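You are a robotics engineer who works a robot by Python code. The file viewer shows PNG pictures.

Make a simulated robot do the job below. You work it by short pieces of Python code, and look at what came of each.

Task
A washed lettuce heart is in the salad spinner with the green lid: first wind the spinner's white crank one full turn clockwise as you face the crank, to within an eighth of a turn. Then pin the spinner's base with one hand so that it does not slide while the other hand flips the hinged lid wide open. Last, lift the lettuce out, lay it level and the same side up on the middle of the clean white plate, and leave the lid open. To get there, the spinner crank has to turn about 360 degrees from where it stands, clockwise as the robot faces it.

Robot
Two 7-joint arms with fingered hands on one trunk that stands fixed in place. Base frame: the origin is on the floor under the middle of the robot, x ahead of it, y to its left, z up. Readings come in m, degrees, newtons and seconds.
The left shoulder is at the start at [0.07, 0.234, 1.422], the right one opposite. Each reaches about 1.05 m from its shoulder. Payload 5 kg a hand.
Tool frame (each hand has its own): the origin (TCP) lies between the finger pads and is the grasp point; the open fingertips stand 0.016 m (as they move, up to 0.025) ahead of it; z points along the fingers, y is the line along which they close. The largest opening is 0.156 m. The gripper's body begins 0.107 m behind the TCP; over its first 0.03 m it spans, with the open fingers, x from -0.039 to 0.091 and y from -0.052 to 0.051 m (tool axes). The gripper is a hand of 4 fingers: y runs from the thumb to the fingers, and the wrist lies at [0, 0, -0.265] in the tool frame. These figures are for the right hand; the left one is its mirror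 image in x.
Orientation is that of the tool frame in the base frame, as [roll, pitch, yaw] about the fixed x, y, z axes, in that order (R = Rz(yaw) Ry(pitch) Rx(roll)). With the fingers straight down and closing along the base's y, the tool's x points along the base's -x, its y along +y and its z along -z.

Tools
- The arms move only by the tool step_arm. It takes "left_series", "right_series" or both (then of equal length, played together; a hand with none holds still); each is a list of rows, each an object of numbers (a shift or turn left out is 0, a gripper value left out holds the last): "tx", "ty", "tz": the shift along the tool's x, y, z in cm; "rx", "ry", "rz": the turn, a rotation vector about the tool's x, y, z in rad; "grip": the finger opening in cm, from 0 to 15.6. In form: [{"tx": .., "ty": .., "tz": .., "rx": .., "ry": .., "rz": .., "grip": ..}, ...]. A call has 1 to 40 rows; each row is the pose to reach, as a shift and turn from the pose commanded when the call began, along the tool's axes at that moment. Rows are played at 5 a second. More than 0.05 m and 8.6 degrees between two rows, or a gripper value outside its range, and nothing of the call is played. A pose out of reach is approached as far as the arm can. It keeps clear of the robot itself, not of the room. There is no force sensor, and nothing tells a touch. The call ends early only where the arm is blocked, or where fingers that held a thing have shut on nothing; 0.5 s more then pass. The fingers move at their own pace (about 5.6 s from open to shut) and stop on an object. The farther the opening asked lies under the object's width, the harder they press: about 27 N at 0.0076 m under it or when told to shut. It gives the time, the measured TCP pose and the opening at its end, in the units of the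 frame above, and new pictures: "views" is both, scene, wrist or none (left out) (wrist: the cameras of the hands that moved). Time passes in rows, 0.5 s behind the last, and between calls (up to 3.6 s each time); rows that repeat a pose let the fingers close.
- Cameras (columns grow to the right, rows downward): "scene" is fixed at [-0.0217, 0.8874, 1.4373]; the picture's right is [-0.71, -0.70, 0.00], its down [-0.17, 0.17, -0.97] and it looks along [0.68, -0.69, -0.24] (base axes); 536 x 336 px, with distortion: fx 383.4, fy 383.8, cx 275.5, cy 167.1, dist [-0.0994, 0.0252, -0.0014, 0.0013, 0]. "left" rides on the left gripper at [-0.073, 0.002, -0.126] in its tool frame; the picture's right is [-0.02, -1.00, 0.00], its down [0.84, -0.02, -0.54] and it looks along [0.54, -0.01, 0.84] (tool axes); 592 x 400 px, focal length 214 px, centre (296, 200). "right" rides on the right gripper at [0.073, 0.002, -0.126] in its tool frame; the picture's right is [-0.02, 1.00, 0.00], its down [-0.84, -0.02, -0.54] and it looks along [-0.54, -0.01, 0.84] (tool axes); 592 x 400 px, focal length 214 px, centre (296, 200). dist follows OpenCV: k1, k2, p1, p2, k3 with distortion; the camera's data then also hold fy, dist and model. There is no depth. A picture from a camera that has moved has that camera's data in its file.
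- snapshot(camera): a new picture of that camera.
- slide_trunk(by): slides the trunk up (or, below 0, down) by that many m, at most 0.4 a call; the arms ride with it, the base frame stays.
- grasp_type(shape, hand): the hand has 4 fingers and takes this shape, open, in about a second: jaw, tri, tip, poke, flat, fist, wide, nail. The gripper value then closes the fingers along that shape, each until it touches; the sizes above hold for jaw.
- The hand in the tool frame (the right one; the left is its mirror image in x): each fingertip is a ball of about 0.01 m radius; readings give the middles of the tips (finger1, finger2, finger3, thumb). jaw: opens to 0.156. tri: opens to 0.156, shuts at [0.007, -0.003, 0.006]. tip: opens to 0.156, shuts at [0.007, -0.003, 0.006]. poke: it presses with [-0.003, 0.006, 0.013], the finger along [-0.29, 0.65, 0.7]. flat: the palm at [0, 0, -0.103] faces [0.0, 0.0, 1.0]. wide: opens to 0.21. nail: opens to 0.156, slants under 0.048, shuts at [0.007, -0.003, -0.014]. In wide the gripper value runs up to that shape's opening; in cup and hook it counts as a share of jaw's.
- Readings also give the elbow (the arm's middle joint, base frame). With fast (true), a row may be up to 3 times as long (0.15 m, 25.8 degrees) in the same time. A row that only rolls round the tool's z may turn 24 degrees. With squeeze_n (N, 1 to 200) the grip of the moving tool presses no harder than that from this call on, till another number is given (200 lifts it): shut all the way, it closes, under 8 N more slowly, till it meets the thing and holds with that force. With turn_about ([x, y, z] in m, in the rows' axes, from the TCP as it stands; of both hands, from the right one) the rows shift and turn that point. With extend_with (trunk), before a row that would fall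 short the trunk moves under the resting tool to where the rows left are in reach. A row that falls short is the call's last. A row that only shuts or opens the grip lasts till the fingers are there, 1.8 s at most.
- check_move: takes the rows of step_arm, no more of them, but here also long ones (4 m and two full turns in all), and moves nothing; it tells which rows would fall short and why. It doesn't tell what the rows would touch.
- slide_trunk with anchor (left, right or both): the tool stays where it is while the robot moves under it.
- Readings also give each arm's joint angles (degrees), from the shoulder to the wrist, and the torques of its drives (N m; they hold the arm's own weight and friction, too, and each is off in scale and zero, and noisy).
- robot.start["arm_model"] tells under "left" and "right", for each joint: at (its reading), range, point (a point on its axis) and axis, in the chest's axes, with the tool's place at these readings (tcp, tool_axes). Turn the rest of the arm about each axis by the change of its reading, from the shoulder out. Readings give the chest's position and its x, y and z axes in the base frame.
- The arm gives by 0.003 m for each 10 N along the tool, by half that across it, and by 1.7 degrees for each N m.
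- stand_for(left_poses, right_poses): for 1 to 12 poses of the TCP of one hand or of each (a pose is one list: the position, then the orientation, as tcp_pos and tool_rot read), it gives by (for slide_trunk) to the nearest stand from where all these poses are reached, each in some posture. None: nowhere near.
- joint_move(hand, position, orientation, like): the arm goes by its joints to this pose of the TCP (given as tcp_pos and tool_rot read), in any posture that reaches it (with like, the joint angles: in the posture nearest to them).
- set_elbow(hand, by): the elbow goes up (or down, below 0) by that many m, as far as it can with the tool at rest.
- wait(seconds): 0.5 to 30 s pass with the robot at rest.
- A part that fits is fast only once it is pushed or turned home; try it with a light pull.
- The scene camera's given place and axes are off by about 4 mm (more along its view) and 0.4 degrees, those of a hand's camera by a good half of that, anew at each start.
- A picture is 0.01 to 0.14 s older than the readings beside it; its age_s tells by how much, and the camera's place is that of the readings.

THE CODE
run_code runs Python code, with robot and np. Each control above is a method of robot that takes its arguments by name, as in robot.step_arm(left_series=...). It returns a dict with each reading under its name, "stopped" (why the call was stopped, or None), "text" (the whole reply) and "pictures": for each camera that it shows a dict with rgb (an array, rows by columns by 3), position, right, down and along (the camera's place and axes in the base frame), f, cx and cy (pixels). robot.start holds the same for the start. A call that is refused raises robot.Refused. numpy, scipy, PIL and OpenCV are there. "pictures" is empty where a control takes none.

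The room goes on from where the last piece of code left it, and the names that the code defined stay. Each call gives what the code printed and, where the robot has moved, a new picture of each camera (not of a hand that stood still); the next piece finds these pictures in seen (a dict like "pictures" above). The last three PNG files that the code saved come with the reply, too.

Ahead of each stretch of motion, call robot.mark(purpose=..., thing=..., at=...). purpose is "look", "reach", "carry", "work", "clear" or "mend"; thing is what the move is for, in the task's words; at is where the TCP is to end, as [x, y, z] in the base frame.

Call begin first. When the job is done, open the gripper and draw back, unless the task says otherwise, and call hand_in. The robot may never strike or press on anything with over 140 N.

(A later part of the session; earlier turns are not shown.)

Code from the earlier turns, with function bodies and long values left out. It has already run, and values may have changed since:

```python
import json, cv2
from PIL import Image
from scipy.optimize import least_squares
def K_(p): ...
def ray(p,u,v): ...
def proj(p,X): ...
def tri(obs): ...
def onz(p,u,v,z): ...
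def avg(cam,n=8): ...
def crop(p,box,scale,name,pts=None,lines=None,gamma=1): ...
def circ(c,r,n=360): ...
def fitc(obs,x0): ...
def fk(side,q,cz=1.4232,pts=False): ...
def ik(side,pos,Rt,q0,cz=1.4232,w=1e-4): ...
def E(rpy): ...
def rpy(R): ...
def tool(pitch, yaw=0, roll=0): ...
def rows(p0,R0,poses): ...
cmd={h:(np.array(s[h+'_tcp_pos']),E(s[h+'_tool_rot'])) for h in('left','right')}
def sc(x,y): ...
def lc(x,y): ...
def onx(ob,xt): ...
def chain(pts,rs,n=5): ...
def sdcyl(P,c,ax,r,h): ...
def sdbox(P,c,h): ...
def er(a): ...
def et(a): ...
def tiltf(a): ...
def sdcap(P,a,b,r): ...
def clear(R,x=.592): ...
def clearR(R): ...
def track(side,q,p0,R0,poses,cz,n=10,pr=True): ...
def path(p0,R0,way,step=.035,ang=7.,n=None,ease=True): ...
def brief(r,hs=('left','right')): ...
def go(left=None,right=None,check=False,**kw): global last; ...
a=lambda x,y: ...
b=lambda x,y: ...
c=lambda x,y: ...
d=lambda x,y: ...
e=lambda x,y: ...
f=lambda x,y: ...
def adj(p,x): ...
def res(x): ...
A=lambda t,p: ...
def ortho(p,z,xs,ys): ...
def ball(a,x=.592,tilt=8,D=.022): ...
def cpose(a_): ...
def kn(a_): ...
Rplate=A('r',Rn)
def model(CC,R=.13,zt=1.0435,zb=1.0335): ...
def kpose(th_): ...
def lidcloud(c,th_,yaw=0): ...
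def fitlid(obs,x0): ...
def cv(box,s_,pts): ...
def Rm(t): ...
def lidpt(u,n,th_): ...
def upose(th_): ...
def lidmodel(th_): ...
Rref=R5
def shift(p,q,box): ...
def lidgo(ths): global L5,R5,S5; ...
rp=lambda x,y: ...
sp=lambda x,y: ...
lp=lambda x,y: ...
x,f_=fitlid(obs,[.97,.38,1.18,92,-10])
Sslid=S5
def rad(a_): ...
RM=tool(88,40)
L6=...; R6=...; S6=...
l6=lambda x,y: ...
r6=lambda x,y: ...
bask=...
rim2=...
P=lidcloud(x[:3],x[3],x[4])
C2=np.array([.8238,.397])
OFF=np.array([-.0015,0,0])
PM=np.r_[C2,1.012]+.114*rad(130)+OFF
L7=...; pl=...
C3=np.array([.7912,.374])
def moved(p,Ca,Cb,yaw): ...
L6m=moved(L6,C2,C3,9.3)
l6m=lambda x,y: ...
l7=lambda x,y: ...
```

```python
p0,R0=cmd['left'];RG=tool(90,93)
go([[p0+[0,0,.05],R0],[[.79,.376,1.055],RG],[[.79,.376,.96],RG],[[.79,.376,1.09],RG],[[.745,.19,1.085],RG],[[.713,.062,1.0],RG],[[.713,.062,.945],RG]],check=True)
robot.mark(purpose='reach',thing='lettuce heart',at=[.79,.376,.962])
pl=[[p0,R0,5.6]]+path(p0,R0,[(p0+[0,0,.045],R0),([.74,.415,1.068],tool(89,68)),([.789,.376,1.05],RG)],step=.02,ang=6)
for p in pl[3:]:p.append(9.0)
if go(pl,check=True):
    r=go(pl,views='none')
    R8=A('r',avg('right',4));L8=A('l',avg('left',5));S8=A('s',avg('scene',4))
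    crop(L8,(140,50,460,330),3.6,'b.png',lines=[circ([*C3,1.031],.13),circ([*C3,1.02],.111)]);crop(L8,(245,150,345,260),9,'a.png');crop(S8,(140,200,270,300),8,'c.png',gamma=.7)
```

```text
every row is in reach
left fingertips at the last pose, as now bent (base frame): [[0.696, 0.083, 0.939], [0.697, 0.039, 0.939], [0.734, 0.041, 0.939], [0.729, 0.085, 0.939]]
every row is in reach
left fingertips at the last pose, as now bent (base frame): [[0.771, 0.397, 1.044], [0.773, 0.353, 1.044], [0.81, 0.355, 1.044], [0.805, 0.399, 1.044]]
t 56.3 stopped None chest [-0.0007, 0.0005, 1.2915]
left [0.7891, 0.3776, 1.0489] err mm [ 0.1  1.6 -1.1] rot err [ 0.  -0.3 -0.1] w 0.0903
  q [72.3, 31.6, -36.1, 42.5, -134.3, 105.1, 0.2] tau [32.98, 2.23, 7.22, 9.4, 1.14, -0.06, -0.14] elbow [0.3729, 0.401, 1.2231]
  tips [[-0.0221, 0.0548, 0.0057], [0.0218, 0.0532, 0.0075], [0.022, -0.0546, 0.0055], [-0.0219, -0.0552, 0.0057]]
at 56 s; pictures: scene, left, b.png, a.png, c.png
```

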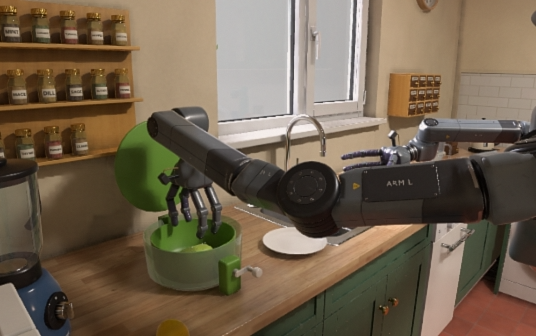

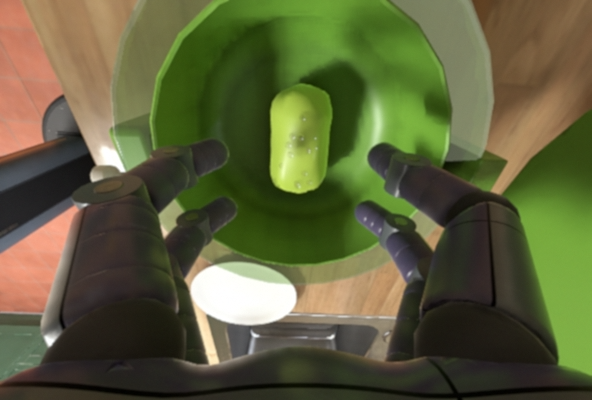

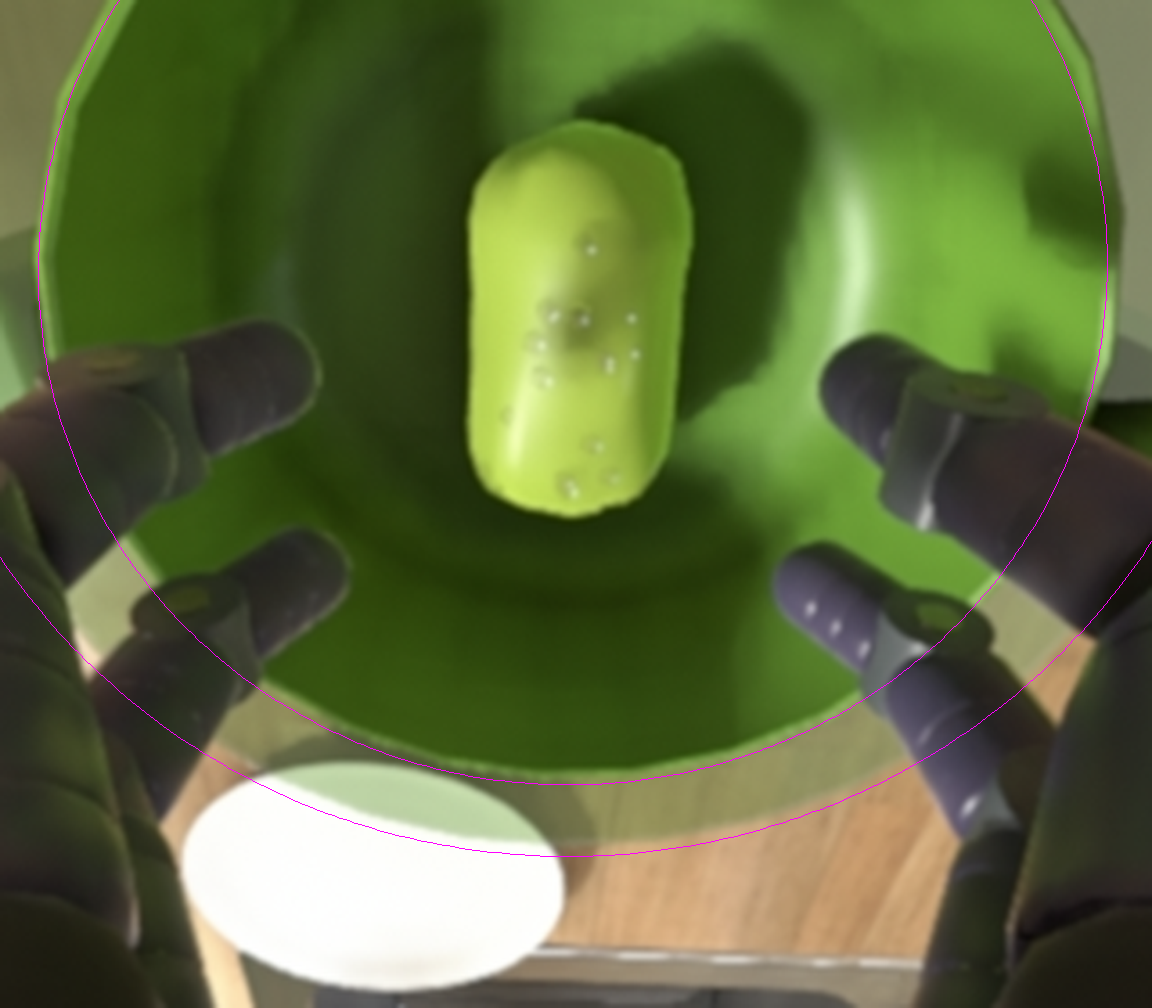

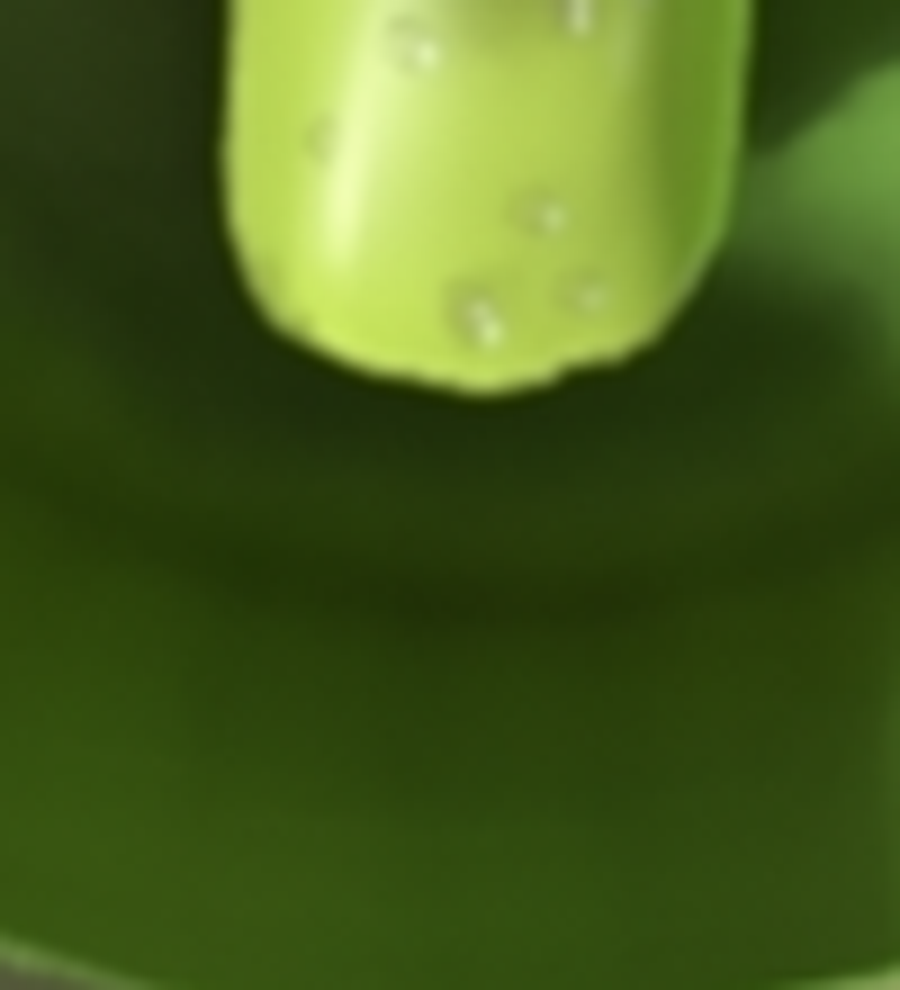

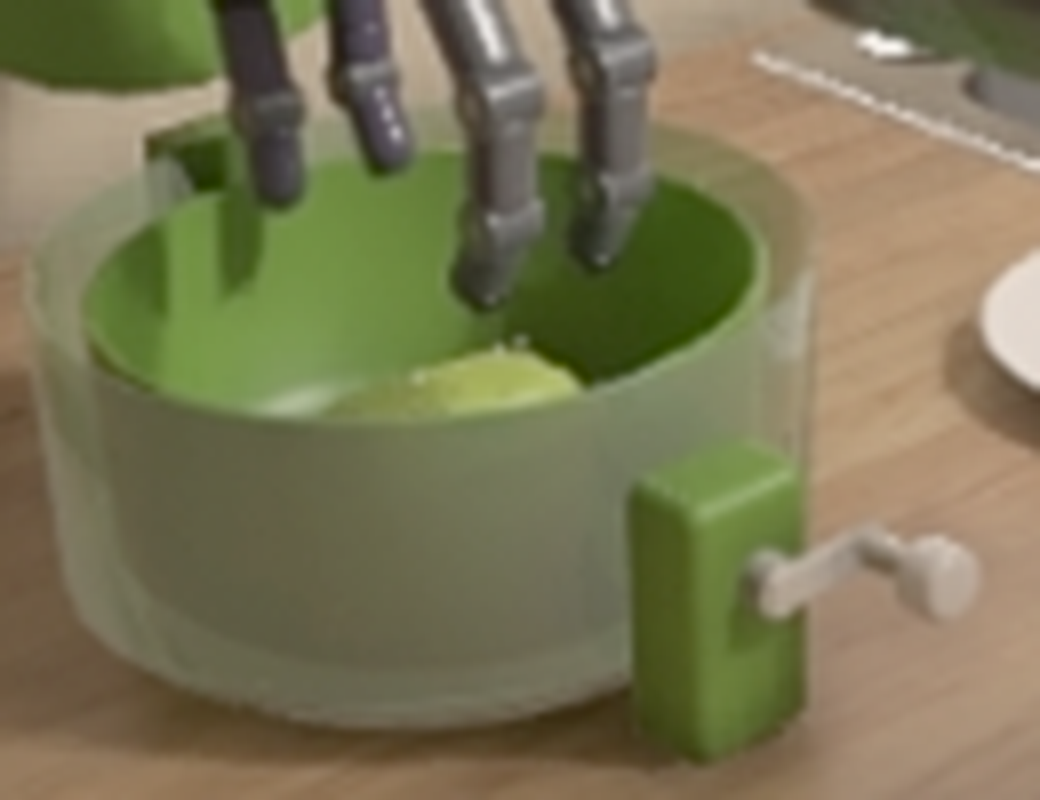

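```python
l8=lambda x,y:(L8,*cv((140,50),3.6,[(x,y)])[0]);s8=lambda x,y:(S8,*cv((140,200),8,[(x,y)])[0])
for o in[[l8(588,246),l7(678,406)],[l8(609,362),l7(747,474)],[l8(612,476),l7(804,556)],[l8(551,314),l7(668,476)],[l8(631,318),l7(748,425)]]:print(tri(o))
def sup(x):
    u,v=np.meshgrid(np.linspace(-np.pi/2,np.pi/2,41),np.linspace(-np.pi,np.pi,61));sp_=lambda a,e:np.sign(a)*abs(a)**e
    P=np.c_[(x[3]*sp_(np.cos(u),x[7])*sp_(np.cos(v),x[8])).ravel(),(x[4]*sp_(np.sin(u),x[7])).ravel(),(x[5]*sp_(np.cos(u),x[7])*sp_(np.sin(v),x[8])).ravel()]
    return P@E([0,0,x[6]]).T+x[:3]
Rrefm=moved(Rref,np.array([.7885,.3715]),np.array([.7918,.3755]),1.5)
obs=[(L8,cv((140,50),3.6,[(470,215),(480,180),(520,143),(582,120),(640,135),(680,160),(693,230),(685,320),(676,420),(665,465),(638,500),(572,517),(520,507),(483,488),(468,430),(470,320)])),
(L7,cv((200,0),3,[(515,405),(555,320),(610,292),(665,270),(715,295),(745,335),(790,420),(828,500),(828,555),(785,590),(545,485)])),
(S8,cv((140,200),8,[(335,400),(400,378),(460,357),(520,350),(560,368),(583,386)])),
(Rrefm,cv((0,0),2,[(533,325),(540,296),(562,272),(590,264),(615,272),(640,305),(657,333)]))]
def res(x):
    P=sup(x);o=[]
    for p,uv in obs:
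        h=cv2.convexHull(proj(p,P).astype(np.float32));o+=[cv2.pointPolygonTest(h,(float(u),float(v)),True) for u,v in uv]
    return np.array(o)
sc_=np.array([.001]*6+[1,.05,.05])
jac=lambda x:np.array([(res(x+d_)-res(x-d_))/(2*d_.sum()) for d_ in np.diag(sc_*.3)]).T
for z0,h0 in[(.955,.027),(.96,.02),(.95,.03)]:
    q=least_squares(res,np.array([.792,.376,z0,.028,.052,h0,3,.6,.9]),jac=jac,x_scale=sc_);print(q.x,q.cost)
XL=q.x;print(q.fun.round(1))
pp=[(Rplate,*cv((0,0),2,[q_])[0]) for q_ in[(478,600),(500,510),(560,450),(635,430),(720,452),(785,512),(815,605),(803,680),(497,680)]]+[r6(*q_) for q_ in[(246,660),(300,578),(420,542),(540,580),(590,655),(540,742),(420,778),(300,748)]]+[l8(*q_) for q_ in[(181,865),(230,790),(350,761),(565,890),(520,963),(390,990),(250,950)]]
print(fitc(pp,[.713,.062,.93,.1]))
crop(Rplate,(225,200,425,360),5,'a.png',gamma=4)
```

```text
(array([0.7927, 0.4089, 0.9789]), [array([ 0.1, -0.1]), array([-0.1,  0.2])])
(array([0.8007, 0.3793, 0.9768]), [array([-0.3,  0.2]), array([ 0.3, -0.4])])
(array([0.8049, 0.3451, 0.9768]), [array([-0.7,  0.4]), array([ 0.6, -0.9])])
(array([0.7847, 0.3904, 0.9746]), [array([-0.1,  0. ]), array([ 0. , -0.1])])
(array([0.8054, 0.3914, 0.9761]), [array([-0.,  0.]), array([0., 0.])])
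[0.793  0.3761 0.9469 0.0316 0.0547 0.034  0.8428 0.5772 0.9311] 54.47014161779686
[0.793  0.3761 0.9469 0.0316 0.0547 0.034  0.8417 0.5773 0.9311] 54.47013778094674
[0.793  0.3761 0.9469 0.0316 0.0547 0.034  0.8426 0.5777 0.9303] 54.470030089913
[-1.5 -1.3  1.5 -2.3 -0.5 -1.6 -0.   0.4 -1.6 -2.1 -1.1  0.7  0.3 -2.9
 -1.6  0.1  0.4  0.2  2.3 -1.1  1.2  3.   2.5 -0.2 -1.   3.  -0.7 -1.1
 -0.5 -0.5 -0.2  0.3 -0.2  3.1  3.4  1.1 -1.9 -3.2 -1.4 -0.8]
(array([0.7142, 0.0621, 0.9294, 0.1003]), array([-0.0004, -0.0013, -0.0016, -0.0009,  0.0001,  0.0008, -0.0002,
       -0.0006,  0.0007,  0.0002, -0.0008,  0.0018, -0.002 ,  0.0001,
       -0.0007, -0.0008, -0.    ,  0.0018,  0.0012,  0.0013, -0.0006,
        0.0021,  0.0009, -0.0013]))
at 56 s; pictures: a.png
```

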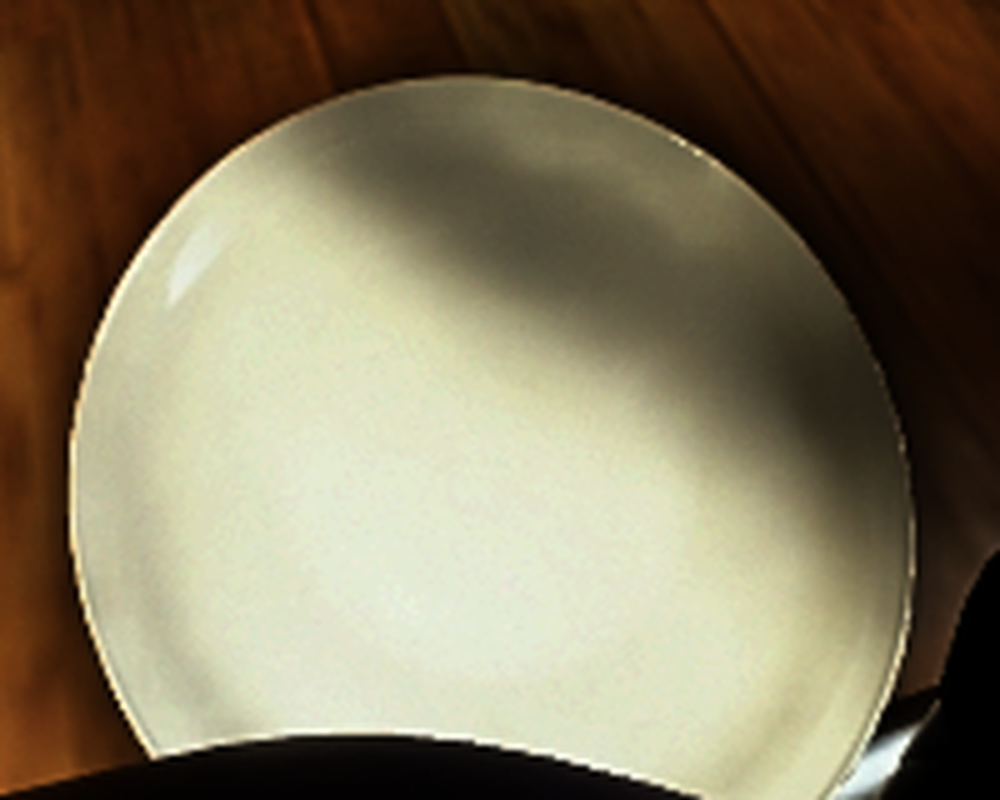

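```python
RG=tool(90,91.5);PG=np.array([.7925,.3755,.954])
robot.mark(purpose='reach',thing='lettuce heart',at=list(PG))
pl=path(*cmd['left'],[(PG+[0,0,.05],RG),(PG,RG)],step=.018)
pl+=[[PG,RG,4.0]]*2
if go(pl,check=True):
    r=go(pl,squeeze_n=12,views='none');rg=r
    L9=A('l',avg('left',3));crop(L9,(140,50,460,330),3,'a.png')
    if .045<r['left_gripper_width']<.075:
        robot.mark(purpose='carry',thing='lettuce heart',at=[.714,.062,.95])
        pl=path(*cmd['left'],[(PG+[0,0,.08],RG),(PG+[-.003,-.02,.135],RG)],step=.02)
        if go(pl,check=True): r=go(pl,views='none')
        L10=A('l',avg('left',3));R10=A('r',avg('right',4));S10=A('s',avg('scene',4))
        crop(L10,(140,50,460,330),3,'b.png')
        crop(S10,(140,160,270,260),5,'c1.png',gamma=.7);crop(R10,(230,0,330,100),5,'c2.png')
        Image.fromarray(np.hstack([np.array(Image.open('c1.png')),np.array(Image.open('c2.png'))])).save('c.png')
        import os;os.remove('c1.png');os.remove('c2.png')
```

```text
every row is in reach
left fingertips at the last pose, as now bent (base frame): [[0.739, 0.396, 0.947], [0.74, 0.352, 0.946], [0.848, 0.355, 0.947], [0.848, 0.399, 0.947]]
t 59.5 stopped None chest [-0.0005, 0.0005, 1.2914]
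left [0.7927, 0.3754, 0.9529] err mm [ 0.2 -0.1 -1.1] rot err [-0.2  0.1  0.2] w 0.054
  q [66.7, 30.3, -37.6, 38.7, -133.4, 96.5, -2.0] tau [33.43, 2.87, 7.14, 9.85, 1.33, 0.05, -0.06] elbow [0.3673, 0.3945, 1.1909]
  tips [[-0.0218, 0.0362, 0.0057], [0.0225, 0.0359, 0.006], [0.0223, -0.0352, 0.0058], [-0.0222, -0.0347, 0.0061]]
every row is in reach
left fingertips at the last pose, as now bent (base frame): [[0.754, 0.377, 1.083], [0.755, 0.333, 1.082], [0.827, 0.335, 1.082], [0.825, 0.379, 1.082]]
t 61.7 stopped None chest [-0.0005, 0.0004, 1.2913]
left [0.7908, 0.3555, 1.0882] err mm [ 1.3  0.  -0.8] rot err [-0.2  0.1  0.2] w 0.054
  q [76.9, 30.7, -40.0, 41.8, -131.3, 107.6, 1.0] tau [33.39, 1.3, 7.25, 8.94, 1.18, 0.08, -0.09] elbow [0.3822, 0.3947, 1.2442]
  tips [[-0.0218, 0.0362, 0.0057], [0.0225, 0.0359, 0.006], [0.0223, -0.0352, 0.0058], [-0.0222, -0.0347, 0.0061]]
at 62 s; pictures: scene, left, a.png, b.png, c.png
```

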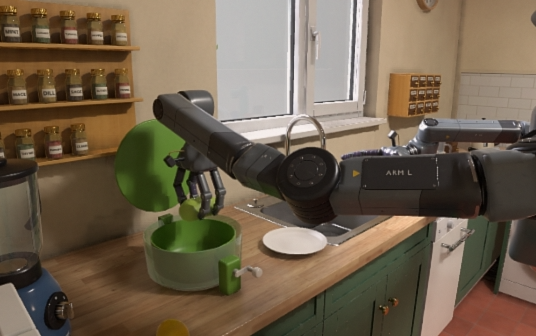

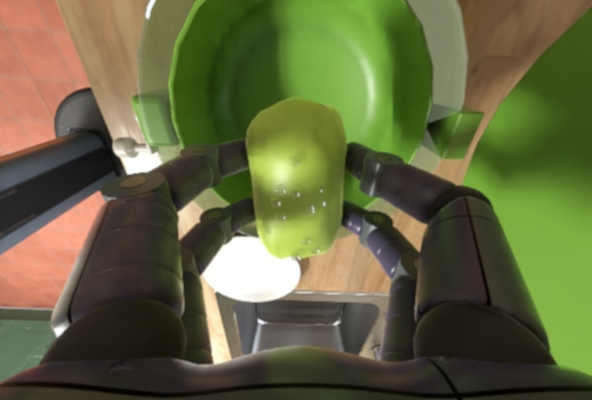

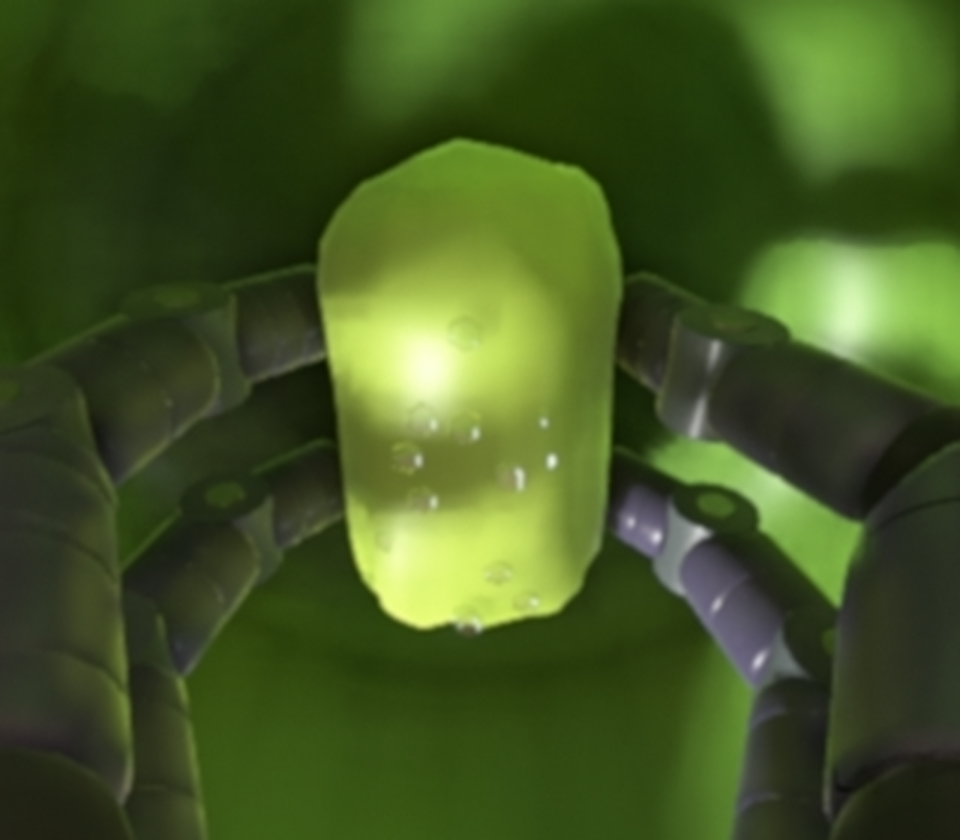

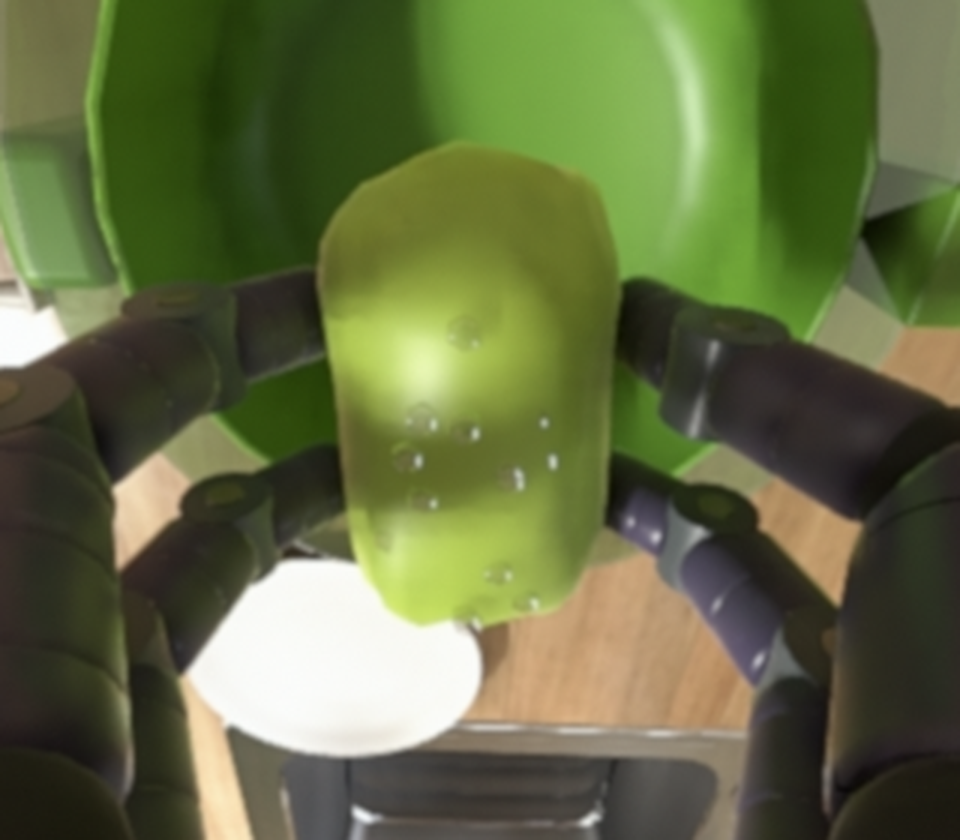

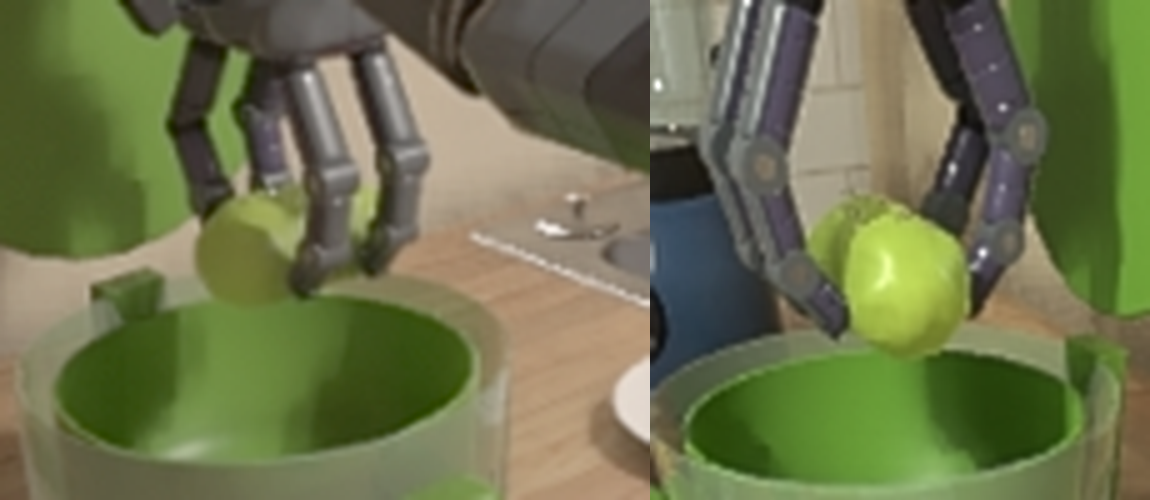

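```python
obs=[(L10,cv((140,50),3,[(318,255),(350,193),(410,163),(462,140),(520,153),(575,168),(603,200),(618,280),(612,400),(605,540),(565,608),(425,627),(385,605),(352,550),(336,400)])),
(S10,cv((140,160),5,[(195,255),(205,285),(240,306),(280,302),(222,203),(250,193),(365,186),(350,277)])),
(R10,cv((230,0),5,[(160,245),(180,208),(215,195),(260,207),(305,238),(320,285),(312,325),(290,348),(255,358),(215,342),(198,322)]))]
q=least_squares(res,np.array([.791,.356,1.085,.029,.054,.029,1,.6,.9]),jac=jac,x_scale=sc_);print(q.x,q.fun.round(1))
dL=q.x[:3]-np.array(r['left_tcp_pos']);print(dL,'bottom below tcp',dL[2]-q.x[5])
PP=np.array([.7142,.0621,0])-[dL[0],dL[1],0]
robot.mark(purpose='carry',thing='lettuce heart',at=list(PP+[0,0,.947]))
pl=path(*cmd['left'],[([.755,.19,1.085],RG),([.735,.125,1.06],RG),(PP+[.003,.01,1.0],RG),(PP+[0,0,.965],RG)],step=.028)
if go(pl,check=True):
    r=go(pl,views='none')
    L11=A('l',avg('left',3));R11=A('r',avg('right',4));S11=A('s',avg('scene',4))
    crop(R11,(235,110,365,230),8,'a.png');crop(S11,(250,195,340,265),10,'b.png')
```

```text
[0.79   0.3565 1.09   0.0296 0.0532 0.027  4.7323 0.5202 0.7818] [-1.4  1.2  2.6 -3.4  0.7 -0.4 -0.5  1.3  1.4 -2.2  0.2  0.8 -0.5 -2.3
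  1.7 -0.2  0.1  0.1  0.3 -0.9 -0.7  0.9  0.5  1.8  1.1 -0.3 -0.4  0.
 -0.1  0.1 -0.5 -1.2 -0.2  1.4]
[-0.0008  0.001   0.0018] bottom below tcp -0.02524177139242415
every row is in reach
left fingertips at the last pose, as now bent (base frame): [[0.679, 0.082, 0.959], [0.68, 0.038, 0.958], [0.752, 0.04, 0.958], [0.75, 0.084, 0.958]]
t 65.1 stopped None chest [-0.0005, 0.0001, 1.2915]
left [0.7154, 0.0604, 0.9648] err mm [ 0.4 -0.7 -0.2] rot err [-0.2  0.1  0.2] w 0.054
  q [66.4, 20.0, -56.8, 63.0, -121.1, 100.0, 35.4] tau [31.8, -0.43, 12.12, 7.67, 1.22, -0.01, -0.04] elbow [0.3872, 0.3267, 1.1741]
  tips [[-0.0218, 0.0362, 0.0057], [0.0225, 0.0359, 0.006], [0.0223, -0.0352, 0.0058], [-0.0222, -0.0347, 0.0061]]
at 65 s; pictures: scene, left, a.png, b.png
```

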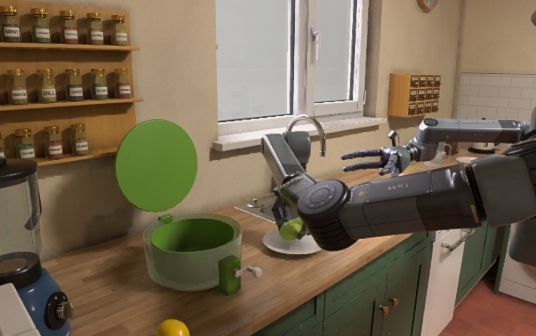

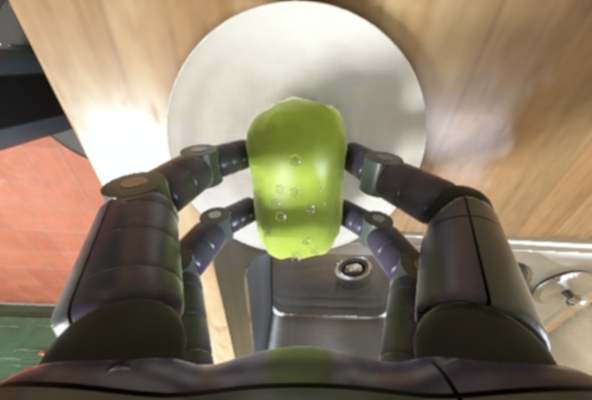

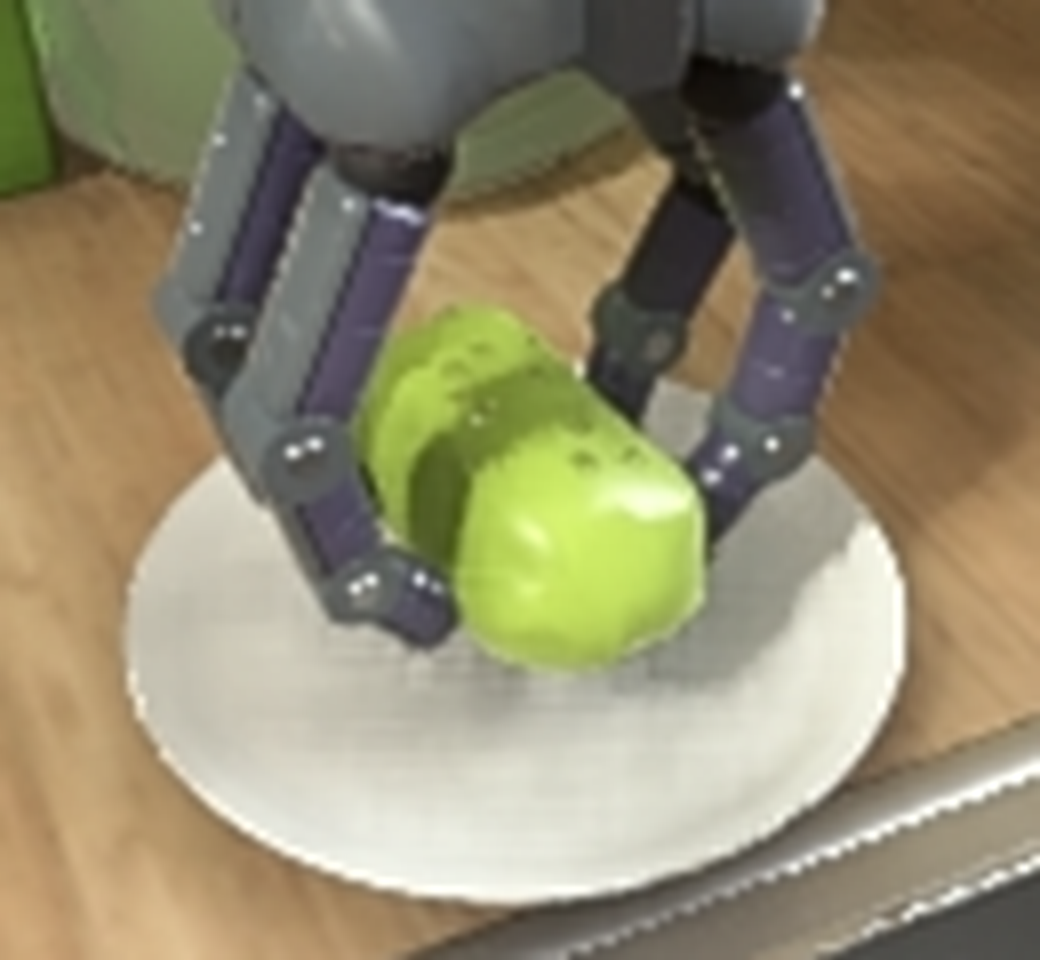

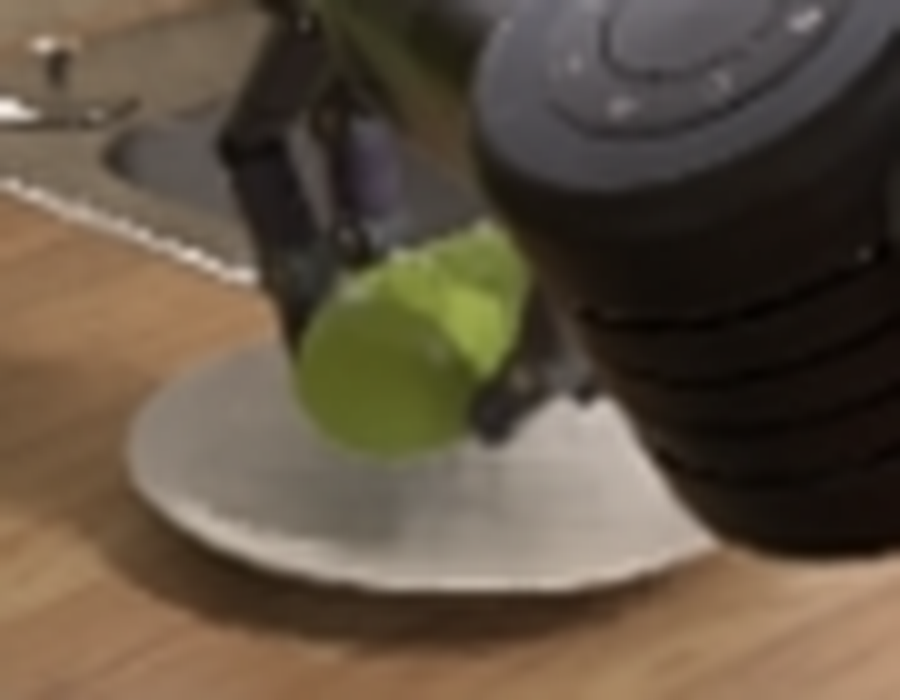

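```python
print(fitc([(L11,*q_) for q_ in[(167,125),(180,68),(230,18),(295,0),(360,14),(408,60),(427,125),(420,165)]]+pp,[.714,.062,.93,.1])[0])
robot.mark(purpose='carry',thing='lettuce heart',at=list(PP+[0,0,.9405]))
r=go([[PP+[0,0,z],RG] for z in(.960,.953,.9475,.944,.942,.9405)],views='none')
L12=A('l',avg('left',3));R12=A('r',avg('right',4));S12=A('s',avg('scene',4))
print(shift(L11,L12,(265,145,330,235)))
crop(R12,(235,110,365,230),8,'a.png');crop(S12,(250,195,340,265),10,'b.png')
crop({'rgb':np.hstack([L11['rgb'][80:280,210:380],L12['rgb'][80:280,210:380]])},(0,0,340,200),3.5,'c.png')
```

```text
[0.7139 0.062  0.9294 0.1001]
t 66.4 stopped None chest [-0.0012, 0.0005, 1.2916]
left [0.7157, 0.0616, 0.9443] err mm [0.7 0.5 3.8] rot err [-0.3 -0.   0.2] w 0.0544
  q [65.2, 19.8, -57.5, 62.0, -121.5, 97.9, 34.9] tau [26.8, -1.37, 8.54, 5.68, 0.8, -0.22, -0.04] elbow [0.3857, 0.3269, 1.1649]
  tips [[-0.0218, 0.0362, 0.0057], [0.0225, 0.0359, 0.006], [0.0213, -0.0365, 0.0056], [-0.0222, -0.0347, 0.0061]]
[-0.12  0.38]
at 66 s; pictures: scene, left, a.png, b.png, c.png
```

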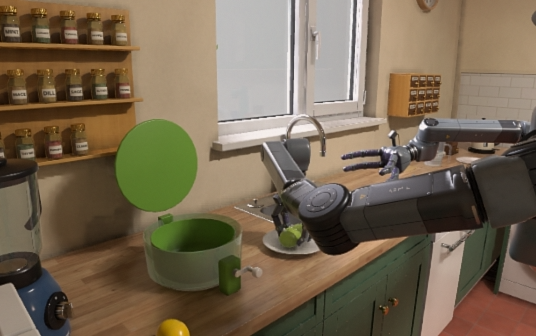

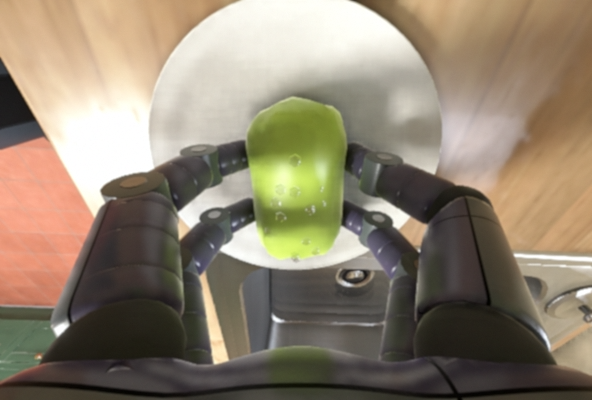

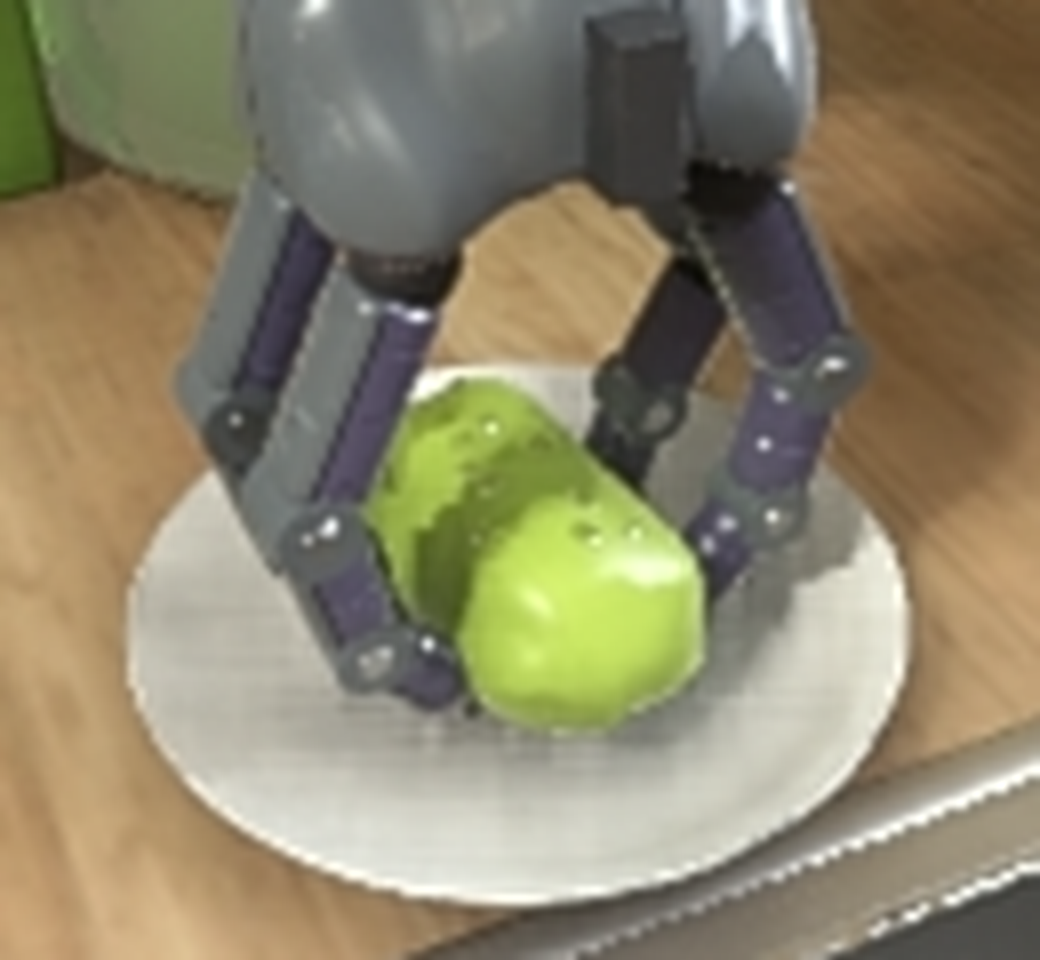

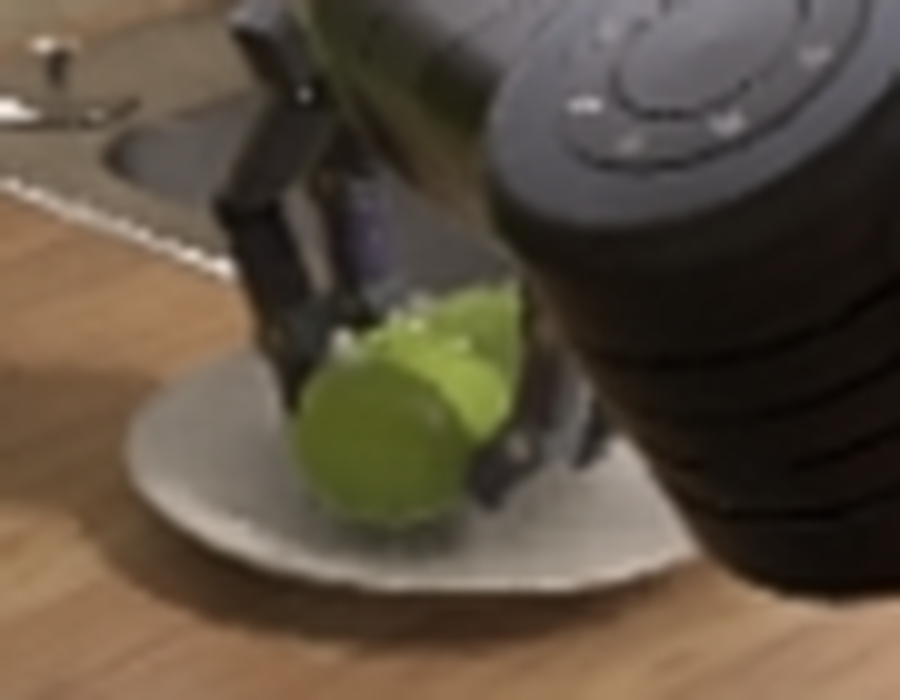

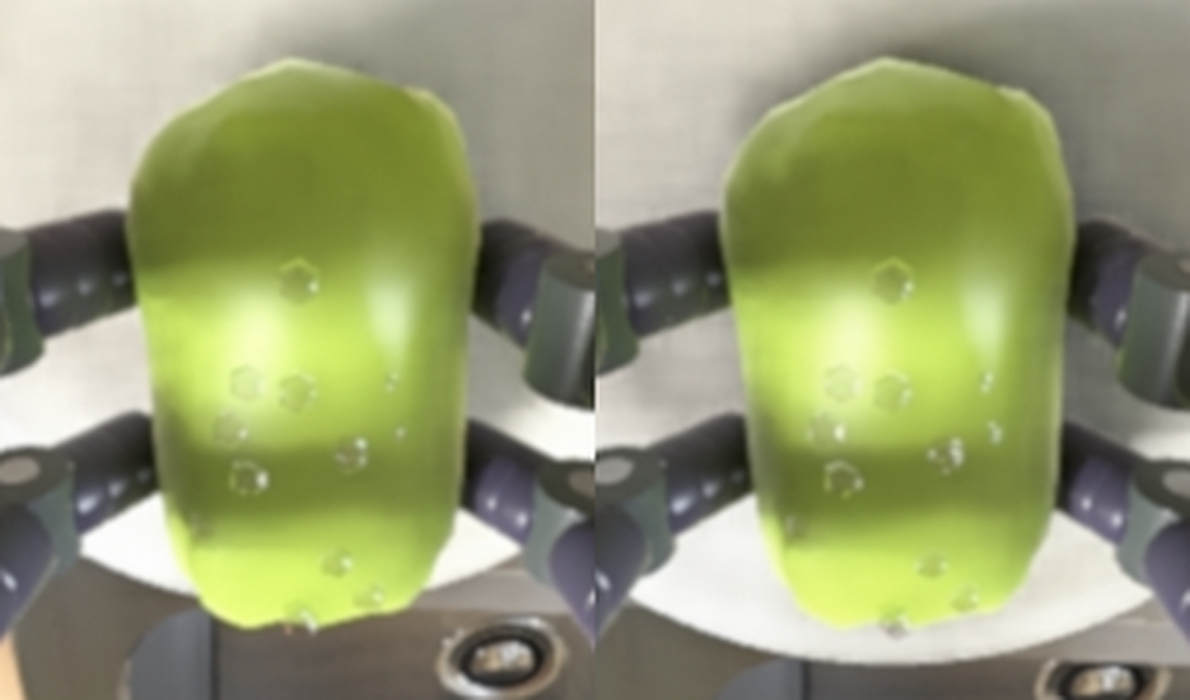

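```python
PE=np.array([.60,.14,1.12]);RE=E([0,-18,0])@RG
robot.mark(purpose='clear',thing='lettuce heart',at=list(PE))
P1=PP+[0,0,.944]
pl=[[P1,RG],[P1,RG,9.0]]+path(P1,RG,[(PP+[0,0,1.01],RG),(PP+[-.025,.012,1.055],E([0,-4,0])@RG),(PE,RE)],step=.028)
if go(pl,check=True):
    r=go(pl,views='none')
    L13=A('l',avg('left',3));R13=A('r',avg('right',4));S13=A('s',avg('scene',4))
    cen=[[.714,.062,.946]]
    crop(R13,(190,0,400,230),4.5,'a.png',pts=cen+[kn(0)]);crop(S13,(105,105,345,305),4.5,'b.png',pts=cen+[kn(0)],gamma=.8);crop(L13,(200,0,480,280),3.6,'c.png',pts=cen)
```

```text
every row is in reach
left fingertips at the last pose, as now bent (base frame): [[0.567, 0.161, 1.103], [0.569, 0.117, 1.103], [0.637, 0.119, 1.126], [0.635, 0.163, 1.124]]
t 70.5 stopped None chest [0.0007, -0.0006, 1.2912]
left [0.6013, 0.1405, 1.1184] err mm [ 1.3  0.5 -1.6] rot err [-0.1  0.1 -0. ] w 0.0897
  q [66.9, 47.5, -50.3, 108.5, -113.3, 104.0, 50.1] tau [23.76, 1.45, 13.17, 1.65, 0.7, -0.2, -0.04] elbow [0.3165, 0.4769, 1.2107]
  tips [[-0.0218, 0.0545, 0.0058], [0.0222, 0.055, 0.0058], [0.0219, -0.054, 0.0063], [-0.0216, -0.0547, 0.0066]]
at 70 s; pictures: scene, left, a.png, b.png, c.png
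```

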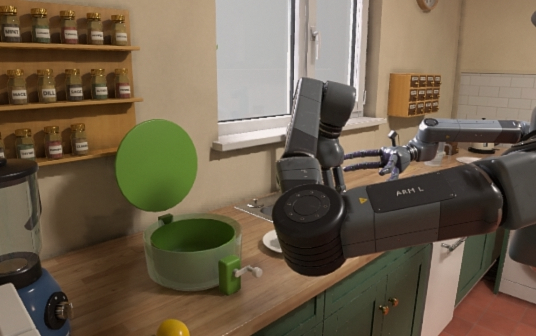

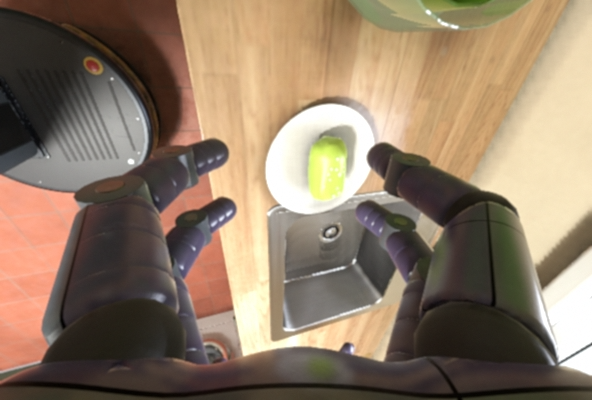

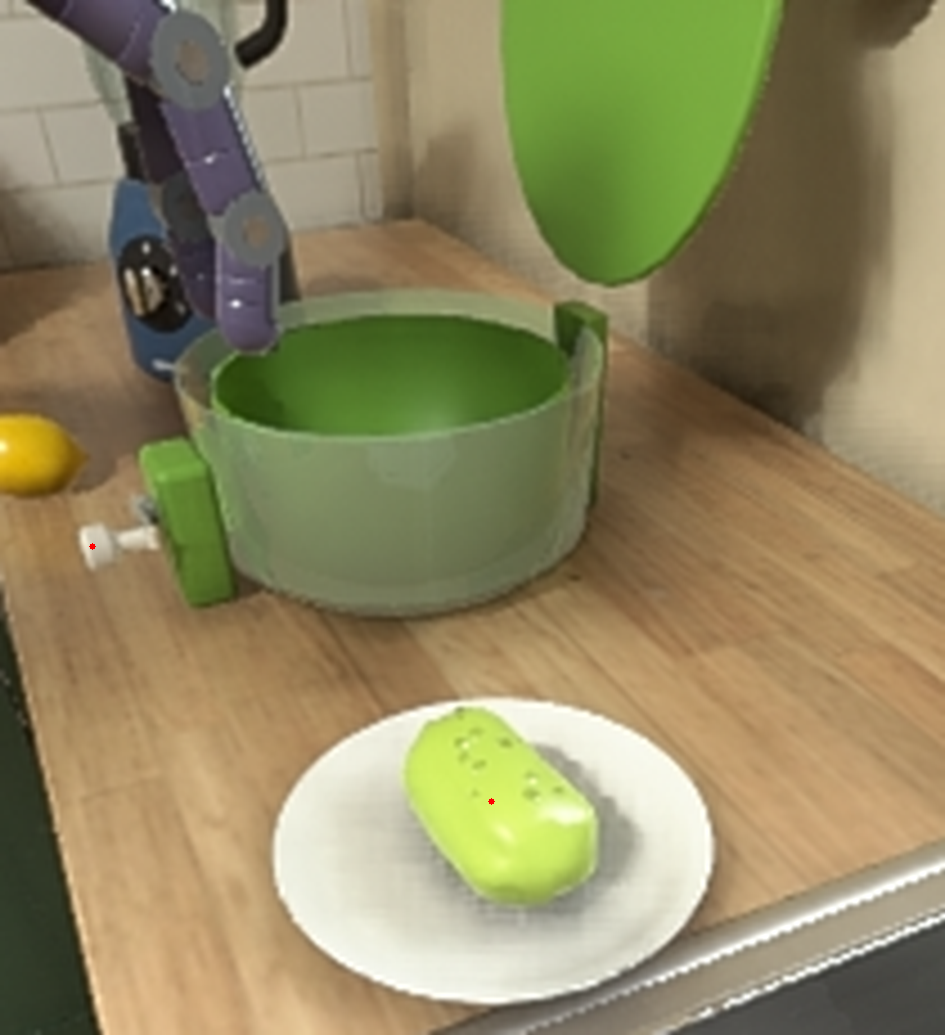

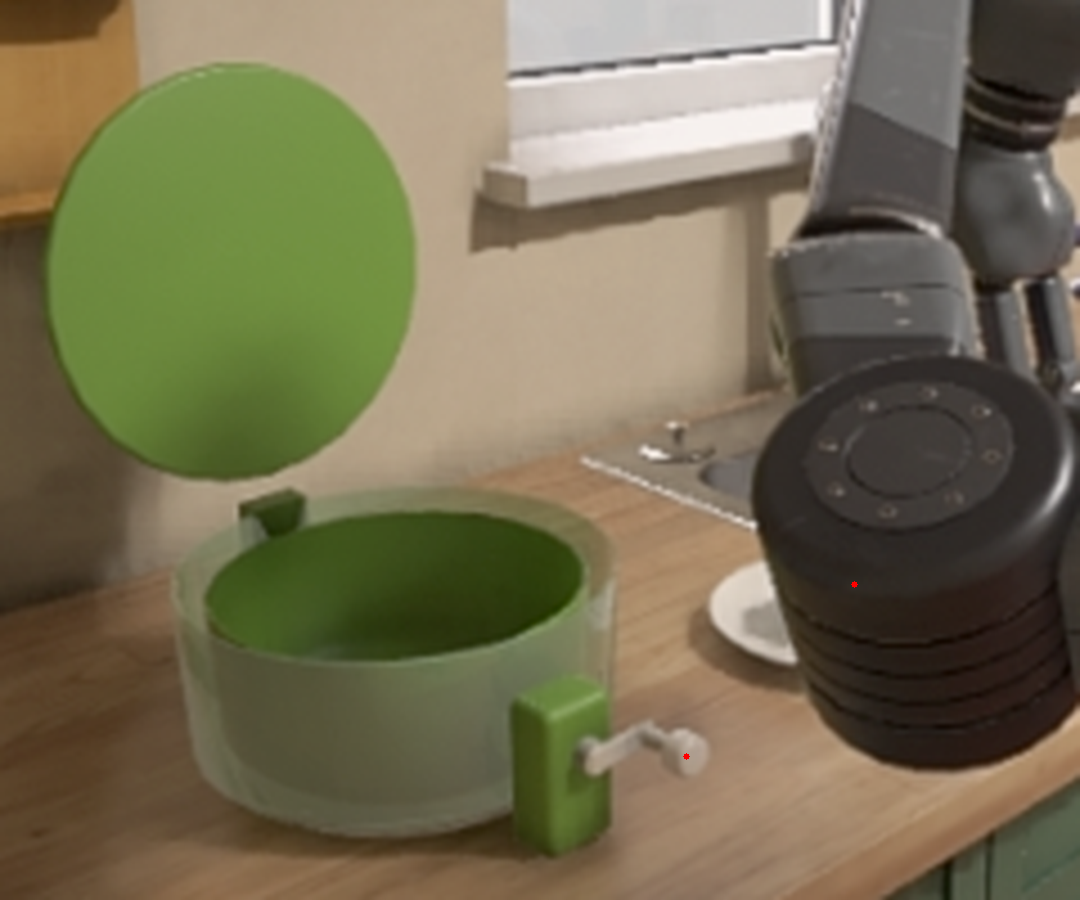

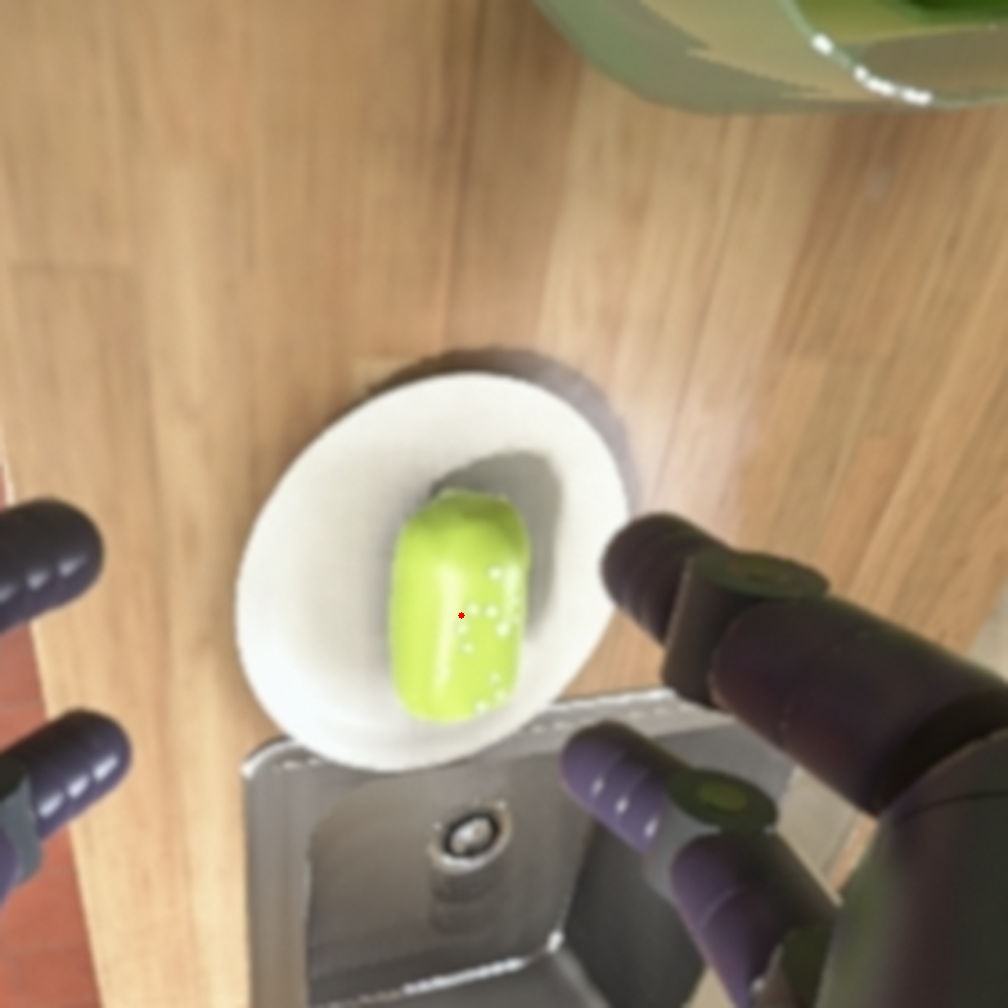

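Request:
hand_in()

```text
Handed in.
```

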